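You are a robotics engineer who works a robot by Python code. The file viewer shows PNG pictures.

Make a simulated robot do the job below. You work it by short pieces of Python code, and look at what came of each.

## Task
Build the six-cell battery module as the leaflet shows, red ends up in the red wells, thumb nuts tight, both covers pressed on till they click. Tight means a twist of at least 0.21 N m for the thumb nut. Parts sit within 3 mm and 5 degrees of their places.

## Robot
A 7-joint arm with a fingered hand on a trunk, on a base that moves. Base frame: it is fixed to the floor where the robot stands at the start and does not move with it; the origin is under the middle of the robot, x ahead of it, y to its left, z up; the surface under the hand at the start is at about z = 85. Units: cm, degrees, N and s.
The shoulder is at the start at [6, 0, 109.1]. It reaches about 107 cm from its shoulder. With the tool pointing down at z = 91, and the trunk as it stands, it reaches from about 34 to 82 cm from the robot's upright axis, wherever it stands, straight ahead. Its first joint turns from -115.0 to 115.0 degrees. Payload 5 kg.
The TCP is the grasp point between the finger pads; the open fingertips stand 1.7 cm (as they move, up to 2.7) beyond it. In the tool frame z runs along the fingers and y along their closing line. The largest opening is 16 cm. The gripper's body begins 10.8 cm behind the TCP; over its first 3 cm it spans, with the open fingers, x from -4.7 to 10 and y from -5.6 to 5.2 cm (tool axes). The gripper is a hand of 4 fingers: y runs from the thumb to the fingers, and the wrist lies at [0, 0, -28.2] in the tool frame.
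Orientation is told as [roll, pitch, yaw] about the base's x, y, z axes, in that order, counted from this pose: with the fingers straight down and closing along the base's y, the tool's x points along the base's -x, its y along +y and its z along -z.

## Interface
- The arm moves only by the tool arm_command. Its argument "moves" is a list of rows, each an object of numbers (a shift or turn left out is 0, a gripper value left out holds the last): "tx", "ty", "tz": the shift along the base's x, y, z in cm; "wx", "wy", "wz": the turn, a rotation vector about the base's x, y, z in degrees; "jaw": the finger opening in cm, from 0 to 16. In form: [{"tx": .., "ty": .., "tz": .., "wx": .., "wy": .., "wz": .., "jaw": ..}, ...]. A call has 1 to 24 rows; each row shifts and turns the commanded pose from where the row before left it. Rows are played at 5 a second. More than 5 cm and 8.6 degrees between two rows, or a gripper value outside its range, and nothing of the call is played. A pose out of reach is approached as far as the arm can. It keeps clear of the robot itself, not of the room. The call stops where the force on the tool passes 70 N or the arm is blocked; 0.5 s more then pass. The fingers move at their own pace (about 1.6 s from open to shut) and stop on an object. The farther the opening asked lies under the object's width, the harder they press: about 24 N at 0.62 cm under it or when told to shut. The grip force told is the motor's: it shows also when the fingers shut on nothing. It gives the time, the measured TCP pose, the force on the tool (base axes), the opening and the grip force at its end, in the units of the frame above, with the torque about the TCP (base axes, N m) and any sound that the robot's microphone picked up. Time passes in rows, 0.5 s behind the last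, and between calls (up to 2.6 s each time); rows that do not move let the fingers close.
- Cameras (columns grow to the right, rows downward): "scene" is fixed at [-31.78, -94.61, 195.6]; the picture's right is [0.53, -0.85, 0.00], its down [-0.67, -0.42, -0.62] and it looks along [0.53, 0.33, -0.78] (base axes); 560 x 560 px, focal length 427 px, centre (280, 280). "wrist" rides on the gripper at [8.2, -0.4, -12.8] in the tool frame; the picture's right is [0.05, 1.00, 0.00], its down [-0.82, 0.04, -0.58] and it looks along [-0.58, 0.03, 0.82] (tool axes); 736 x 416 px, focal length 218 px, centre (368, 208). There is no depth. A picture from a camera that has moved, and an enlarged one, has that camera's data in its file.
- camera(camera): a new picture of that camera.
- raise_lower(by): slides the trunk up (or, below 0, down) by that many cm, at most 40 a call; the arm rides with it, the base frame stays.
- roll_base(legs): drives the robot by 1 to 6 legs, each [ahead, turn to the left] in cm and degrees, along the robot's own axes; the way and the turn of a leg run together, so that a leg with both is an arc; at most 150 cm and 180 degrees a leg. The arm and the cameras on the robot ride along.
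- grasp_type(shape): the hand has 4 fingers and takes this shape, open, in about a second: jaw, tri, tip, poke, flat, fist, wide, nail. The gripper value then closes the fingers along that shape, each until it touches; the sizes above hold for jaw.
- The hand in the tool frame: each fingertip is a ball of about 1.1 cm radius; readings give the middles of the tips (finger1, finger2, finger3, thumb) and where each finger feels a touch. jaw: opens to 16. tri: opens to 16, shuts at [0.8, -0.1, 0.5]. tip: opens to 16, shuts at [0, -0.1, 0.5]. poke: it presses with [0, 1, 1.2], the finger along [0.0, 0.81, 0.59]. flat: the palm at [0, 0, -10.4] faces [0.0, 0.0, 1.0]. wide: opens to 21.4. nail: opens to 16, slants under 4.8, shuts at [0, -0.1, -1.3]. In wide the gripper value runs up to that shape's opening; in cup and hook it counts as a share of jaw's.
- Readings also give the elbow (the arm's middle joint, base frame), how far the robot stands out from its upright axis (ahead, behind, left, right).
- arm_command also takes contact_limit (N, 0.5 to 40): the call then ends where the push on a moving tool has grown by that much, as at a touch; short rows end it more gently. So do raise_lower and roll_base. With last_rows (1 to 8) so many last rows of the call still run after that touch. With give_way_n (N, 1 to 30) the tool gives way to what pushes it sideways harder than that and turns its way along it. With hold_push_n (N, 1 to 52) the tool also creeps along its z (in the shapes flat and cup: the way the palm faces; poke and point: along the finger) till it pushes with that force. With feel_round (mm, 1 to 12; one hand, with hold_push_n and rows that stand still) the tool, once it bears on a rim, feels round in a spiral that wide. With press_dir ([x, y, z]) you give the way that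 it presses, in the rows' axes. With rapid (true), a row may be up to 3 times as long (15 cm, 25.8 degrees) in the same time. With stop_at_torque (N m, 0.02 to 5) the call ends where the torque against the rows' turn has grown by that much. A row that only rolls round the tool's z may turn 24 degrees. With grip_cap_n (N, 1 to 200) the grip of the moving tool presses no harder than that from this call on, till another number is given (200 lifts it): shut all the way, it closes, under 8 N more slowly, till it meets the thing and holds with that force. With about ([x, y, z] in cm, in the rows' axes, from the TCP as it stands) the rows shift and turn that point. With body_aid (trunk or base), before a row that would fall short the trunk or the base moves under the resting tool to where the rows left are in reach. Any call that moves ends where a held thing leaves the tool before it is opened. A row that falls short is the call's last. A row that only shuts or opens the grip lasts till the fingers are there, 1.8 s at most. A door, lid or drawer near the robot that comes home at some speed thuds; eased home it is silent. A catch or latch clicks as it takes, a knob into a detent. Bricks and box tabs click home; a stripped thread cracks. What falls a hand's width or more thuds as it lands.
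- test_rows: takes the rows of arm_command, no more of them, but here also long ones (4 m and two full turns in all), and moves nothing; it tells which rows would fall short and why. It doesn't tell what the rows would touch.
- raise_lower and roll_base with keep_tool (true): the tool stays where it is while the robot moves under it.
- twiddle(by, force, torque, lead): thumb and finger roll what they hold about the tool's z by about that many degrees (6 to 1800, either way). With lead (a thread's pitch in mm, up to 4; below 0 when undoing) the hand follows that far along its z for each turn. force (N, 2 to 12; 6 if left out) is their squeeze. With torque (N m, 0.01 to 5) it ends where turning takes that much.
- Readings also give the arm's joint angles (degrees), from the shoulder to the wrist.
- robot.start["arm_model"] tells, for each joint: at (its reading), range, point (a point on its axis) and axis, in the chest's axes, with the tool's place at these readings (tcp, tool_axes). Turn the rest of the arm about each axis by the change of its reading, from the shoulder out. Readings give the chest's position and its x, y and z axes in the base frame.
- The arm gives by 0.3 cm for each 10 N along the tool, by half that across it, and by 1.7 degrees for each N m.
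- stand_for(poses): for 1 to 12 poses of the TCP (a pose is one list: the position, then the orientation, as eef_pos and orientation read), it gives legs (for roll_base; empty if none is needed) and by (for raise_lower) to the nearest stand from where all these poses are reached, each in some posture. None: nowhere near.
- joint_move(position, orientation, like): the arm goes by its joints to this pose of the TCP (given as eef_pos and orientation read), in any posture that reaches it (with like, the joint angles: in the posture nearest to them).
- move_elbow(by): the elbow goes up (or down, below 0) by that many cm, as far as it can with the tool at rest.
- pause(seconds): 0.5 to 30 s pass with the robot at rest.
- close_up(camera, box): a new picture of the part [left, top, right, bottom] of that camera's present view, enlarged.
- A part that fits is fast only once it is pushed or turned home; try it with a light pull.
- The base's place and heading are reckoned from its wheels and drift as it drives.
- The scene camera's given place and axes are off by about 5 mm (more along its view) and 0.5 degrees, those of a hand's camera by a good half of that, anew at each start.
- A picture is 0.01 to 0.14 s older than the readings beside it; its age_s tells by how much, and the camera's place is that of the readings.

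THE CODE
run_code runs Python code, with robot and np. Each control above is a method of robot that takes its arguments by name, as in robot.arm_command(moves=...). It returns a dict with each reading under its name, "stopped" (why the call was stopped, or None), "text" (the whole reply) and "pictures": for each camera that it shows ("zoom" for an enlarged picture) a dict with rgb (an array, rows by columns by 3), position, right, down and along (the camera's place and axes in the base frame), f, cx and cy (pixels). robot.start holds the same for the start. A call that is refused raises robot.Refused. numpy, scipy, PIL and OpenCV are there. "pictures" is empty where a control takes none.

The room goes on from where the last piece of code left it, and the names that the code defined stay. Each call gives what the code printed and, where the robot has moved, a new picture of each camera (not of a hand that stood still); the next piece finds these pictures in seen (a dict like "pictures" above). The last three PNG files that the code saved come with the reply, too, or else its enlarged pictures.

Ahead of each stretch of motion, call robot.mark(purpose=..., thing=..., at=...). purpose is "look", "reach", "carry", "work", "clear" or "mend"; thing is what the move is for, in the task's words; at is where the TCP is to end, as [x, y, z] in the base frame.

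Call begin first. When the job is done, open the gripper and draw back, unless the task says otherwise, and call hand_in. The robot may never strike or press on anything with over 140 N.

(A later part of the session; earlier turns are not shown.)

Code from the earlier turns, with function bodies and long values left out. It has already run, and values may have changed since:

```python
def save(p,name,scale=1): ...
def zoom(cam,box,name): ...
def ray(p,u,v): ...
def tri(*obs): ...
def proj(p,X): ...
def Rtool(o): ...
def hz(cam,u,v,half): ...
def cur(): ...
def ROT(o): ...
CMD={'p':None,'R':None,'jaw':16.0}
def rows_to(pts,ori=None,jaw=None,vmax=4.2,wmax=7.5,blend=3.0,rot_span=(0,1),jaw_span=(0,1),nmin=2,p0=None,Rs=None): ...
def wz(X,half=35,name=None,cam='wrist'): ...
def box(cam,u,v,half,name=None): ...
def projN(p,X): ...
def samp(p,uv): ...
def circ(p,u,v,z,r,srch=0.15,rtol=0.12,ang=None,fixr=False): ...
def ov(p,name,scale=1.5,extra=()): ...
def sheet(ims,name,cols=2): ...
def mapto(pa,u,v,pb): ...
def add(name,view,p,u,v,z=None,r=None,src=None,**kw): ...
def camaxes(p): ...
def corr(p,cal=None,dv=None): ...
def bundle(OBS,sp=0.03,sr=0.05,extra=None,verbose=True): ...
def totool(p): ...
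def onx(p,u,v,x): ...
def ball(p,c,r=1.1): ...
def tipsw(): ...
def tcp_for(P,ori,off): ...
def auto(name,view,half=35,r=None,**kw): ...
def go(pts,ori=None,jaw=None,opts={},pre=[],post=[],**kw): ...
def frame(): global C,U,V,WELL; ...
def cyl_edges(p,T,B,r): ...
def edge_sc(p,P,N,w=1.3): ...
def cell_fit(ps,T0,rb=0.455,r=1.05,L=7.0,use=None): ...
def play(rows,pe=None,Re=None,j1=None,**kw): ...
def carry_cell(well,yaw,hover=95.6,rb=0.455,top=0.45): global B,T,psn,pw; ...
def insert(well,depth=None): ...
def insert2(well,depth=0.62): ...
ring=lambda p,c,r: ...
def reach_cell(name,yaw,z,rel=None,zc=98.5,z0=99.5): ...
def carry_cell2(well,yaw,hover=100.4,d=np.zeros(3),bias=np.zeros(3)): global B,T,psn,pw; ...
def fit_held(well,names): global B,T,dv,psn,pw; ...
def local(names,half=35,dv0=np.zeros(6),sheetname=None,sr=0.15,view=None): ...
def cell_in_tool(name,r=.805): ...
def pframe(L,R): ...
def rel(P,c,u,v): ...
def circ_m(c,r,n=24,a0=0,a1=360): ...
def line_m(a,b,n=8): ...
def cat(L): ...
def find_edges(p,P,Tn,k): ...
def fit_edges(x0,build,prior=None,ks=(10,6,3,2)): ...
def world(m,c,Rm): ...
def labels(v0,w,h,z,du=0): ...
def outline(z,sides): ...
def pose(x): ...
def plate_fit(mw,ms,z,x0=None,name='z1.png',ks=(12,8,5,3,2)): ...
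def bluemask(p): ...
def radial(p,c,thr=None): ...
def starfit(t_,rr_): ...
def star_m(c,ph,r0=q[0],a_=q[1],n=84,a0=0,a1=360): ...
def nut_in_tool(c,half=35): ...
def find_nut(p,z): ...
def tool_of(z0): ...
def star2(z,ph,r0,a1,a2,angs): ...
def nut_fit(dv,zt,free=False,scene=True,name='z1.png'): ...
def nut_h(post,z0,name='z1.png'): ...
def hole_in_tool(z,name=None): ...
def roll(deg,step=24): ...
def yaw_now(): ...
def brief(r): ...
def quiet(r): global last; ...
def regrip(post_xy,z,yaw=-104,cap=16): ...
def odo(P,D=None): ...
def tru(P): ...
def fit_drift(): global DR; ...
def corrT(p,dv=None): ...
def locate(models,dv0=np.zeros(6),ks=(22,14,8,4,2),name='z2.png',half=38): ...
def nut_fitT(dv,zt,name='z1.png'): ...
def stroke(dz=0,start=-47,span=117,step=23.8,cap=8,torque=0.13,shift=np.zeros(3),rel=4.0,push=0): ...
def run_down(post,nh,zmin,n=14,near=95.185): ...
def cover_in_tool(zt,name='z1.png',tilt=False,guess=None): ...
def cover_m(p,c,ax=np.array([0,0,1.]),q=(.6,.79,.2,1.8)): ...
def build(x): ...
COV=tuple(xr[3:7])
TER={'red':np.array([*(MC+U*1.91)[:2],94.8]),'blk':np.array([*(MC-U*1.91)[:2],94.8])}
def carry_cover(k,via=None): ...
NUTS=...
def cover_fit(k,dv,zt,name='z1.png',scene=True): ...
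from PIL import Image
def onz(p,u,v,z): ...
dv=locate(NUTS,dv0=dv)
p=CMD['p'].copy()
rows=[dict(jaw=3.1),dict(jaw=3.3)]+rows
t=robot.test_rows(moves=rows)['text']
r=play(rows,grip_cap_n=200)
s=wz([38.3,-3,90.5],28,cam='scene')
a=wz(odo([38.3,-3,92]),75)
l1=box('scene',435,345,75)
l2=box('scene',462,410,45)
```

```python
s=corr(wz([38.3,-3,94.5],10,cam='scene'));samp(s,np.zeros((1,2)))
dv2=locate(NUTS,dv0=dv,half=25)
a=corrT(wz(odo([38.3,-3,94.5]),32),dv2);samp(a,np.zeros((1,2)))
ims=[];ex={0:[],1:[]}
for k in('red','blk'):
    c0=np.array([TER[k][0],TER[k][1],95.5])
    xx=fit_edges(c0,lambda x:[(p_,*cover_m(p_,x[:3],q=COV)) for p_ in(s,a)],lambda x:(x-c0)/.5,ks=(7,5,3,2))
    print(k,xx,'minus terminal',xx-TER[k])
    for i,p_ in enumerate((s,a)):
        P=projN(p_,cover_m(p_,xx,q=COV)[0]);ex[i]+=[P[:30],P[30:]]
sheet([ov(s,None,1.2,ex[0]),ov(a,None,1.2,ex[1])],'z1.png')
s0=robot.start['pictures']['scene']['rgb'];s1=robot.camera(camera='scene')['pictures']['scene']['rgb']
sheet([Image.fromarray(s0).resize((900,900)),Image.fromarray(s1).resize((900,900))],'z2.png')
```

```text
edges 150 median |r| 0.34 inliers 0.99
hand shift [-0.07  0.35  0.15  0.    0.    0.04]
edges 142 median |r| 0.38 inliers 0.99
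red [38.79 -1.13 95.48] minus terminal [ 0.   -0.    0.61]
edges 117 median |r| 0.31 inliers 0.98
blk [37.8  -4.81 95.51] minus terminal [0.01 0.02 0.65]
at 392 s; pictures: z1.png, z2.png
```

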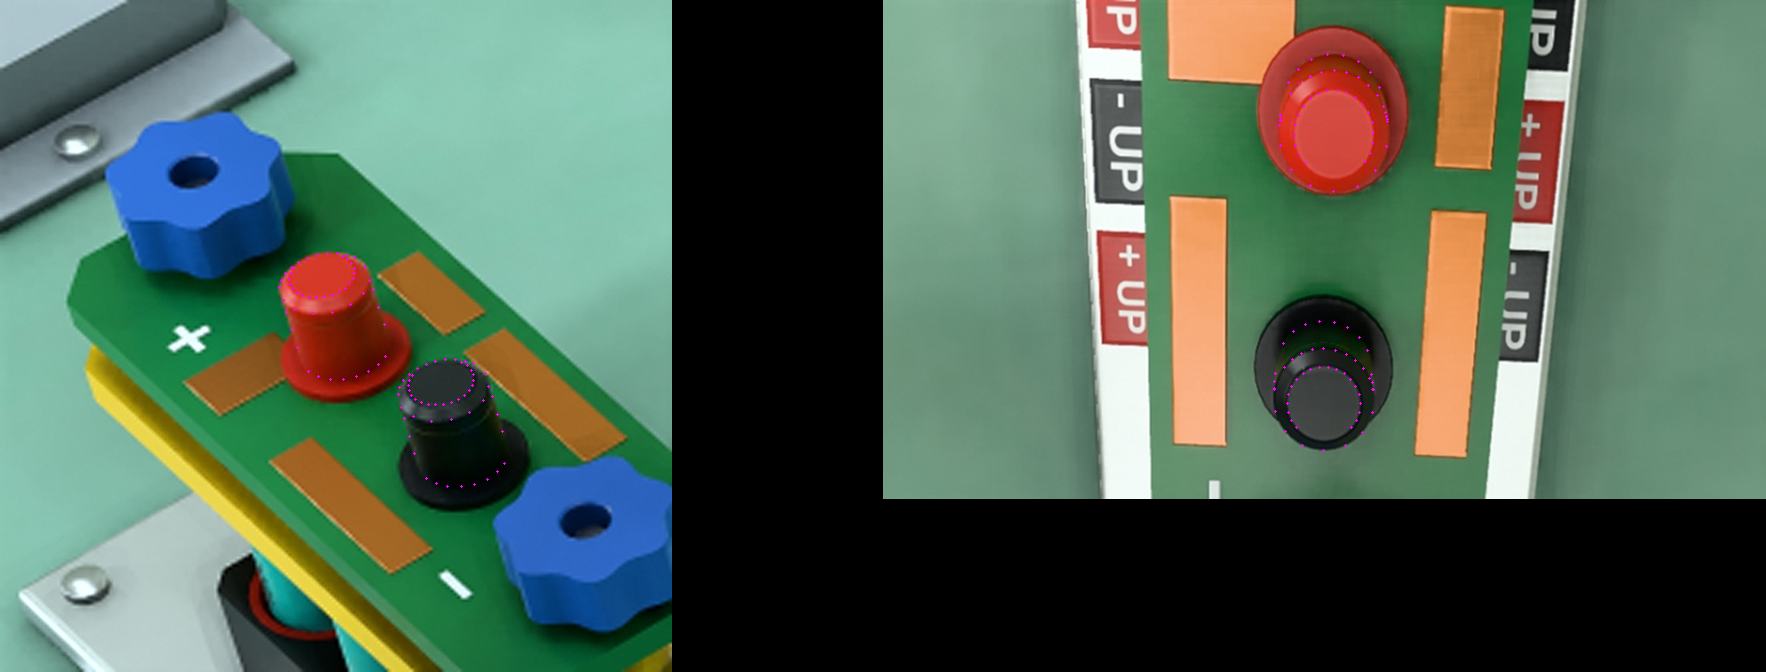

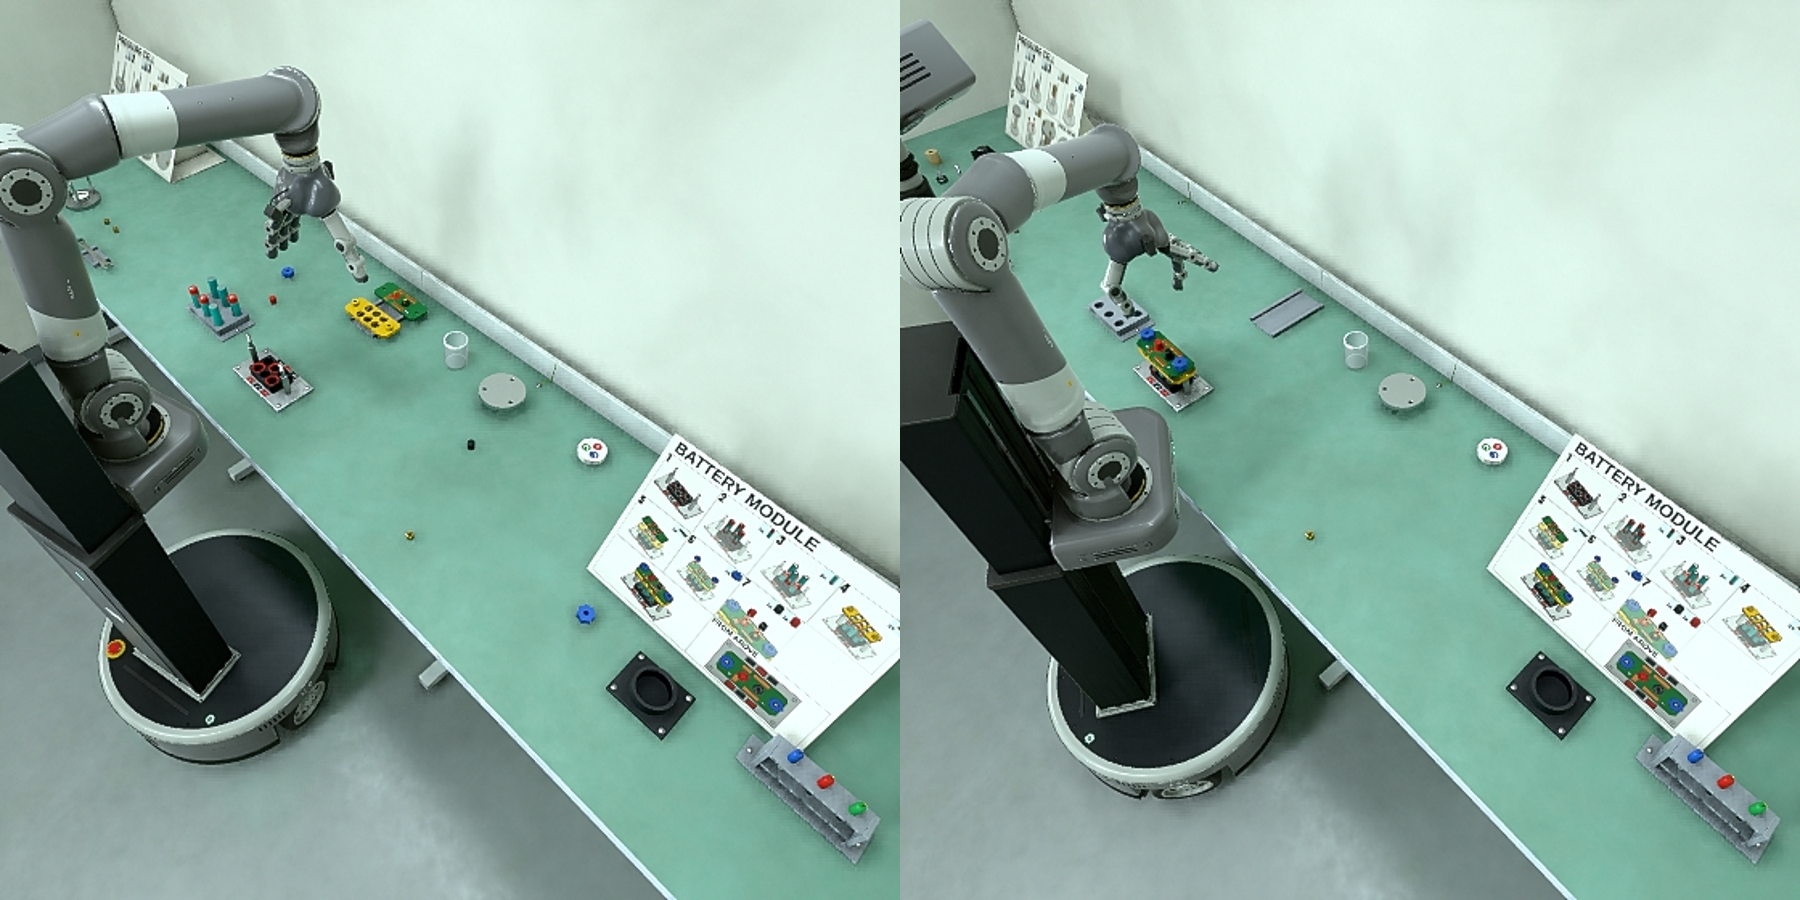

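Request:
hand_in()

```text
Handed in.
```

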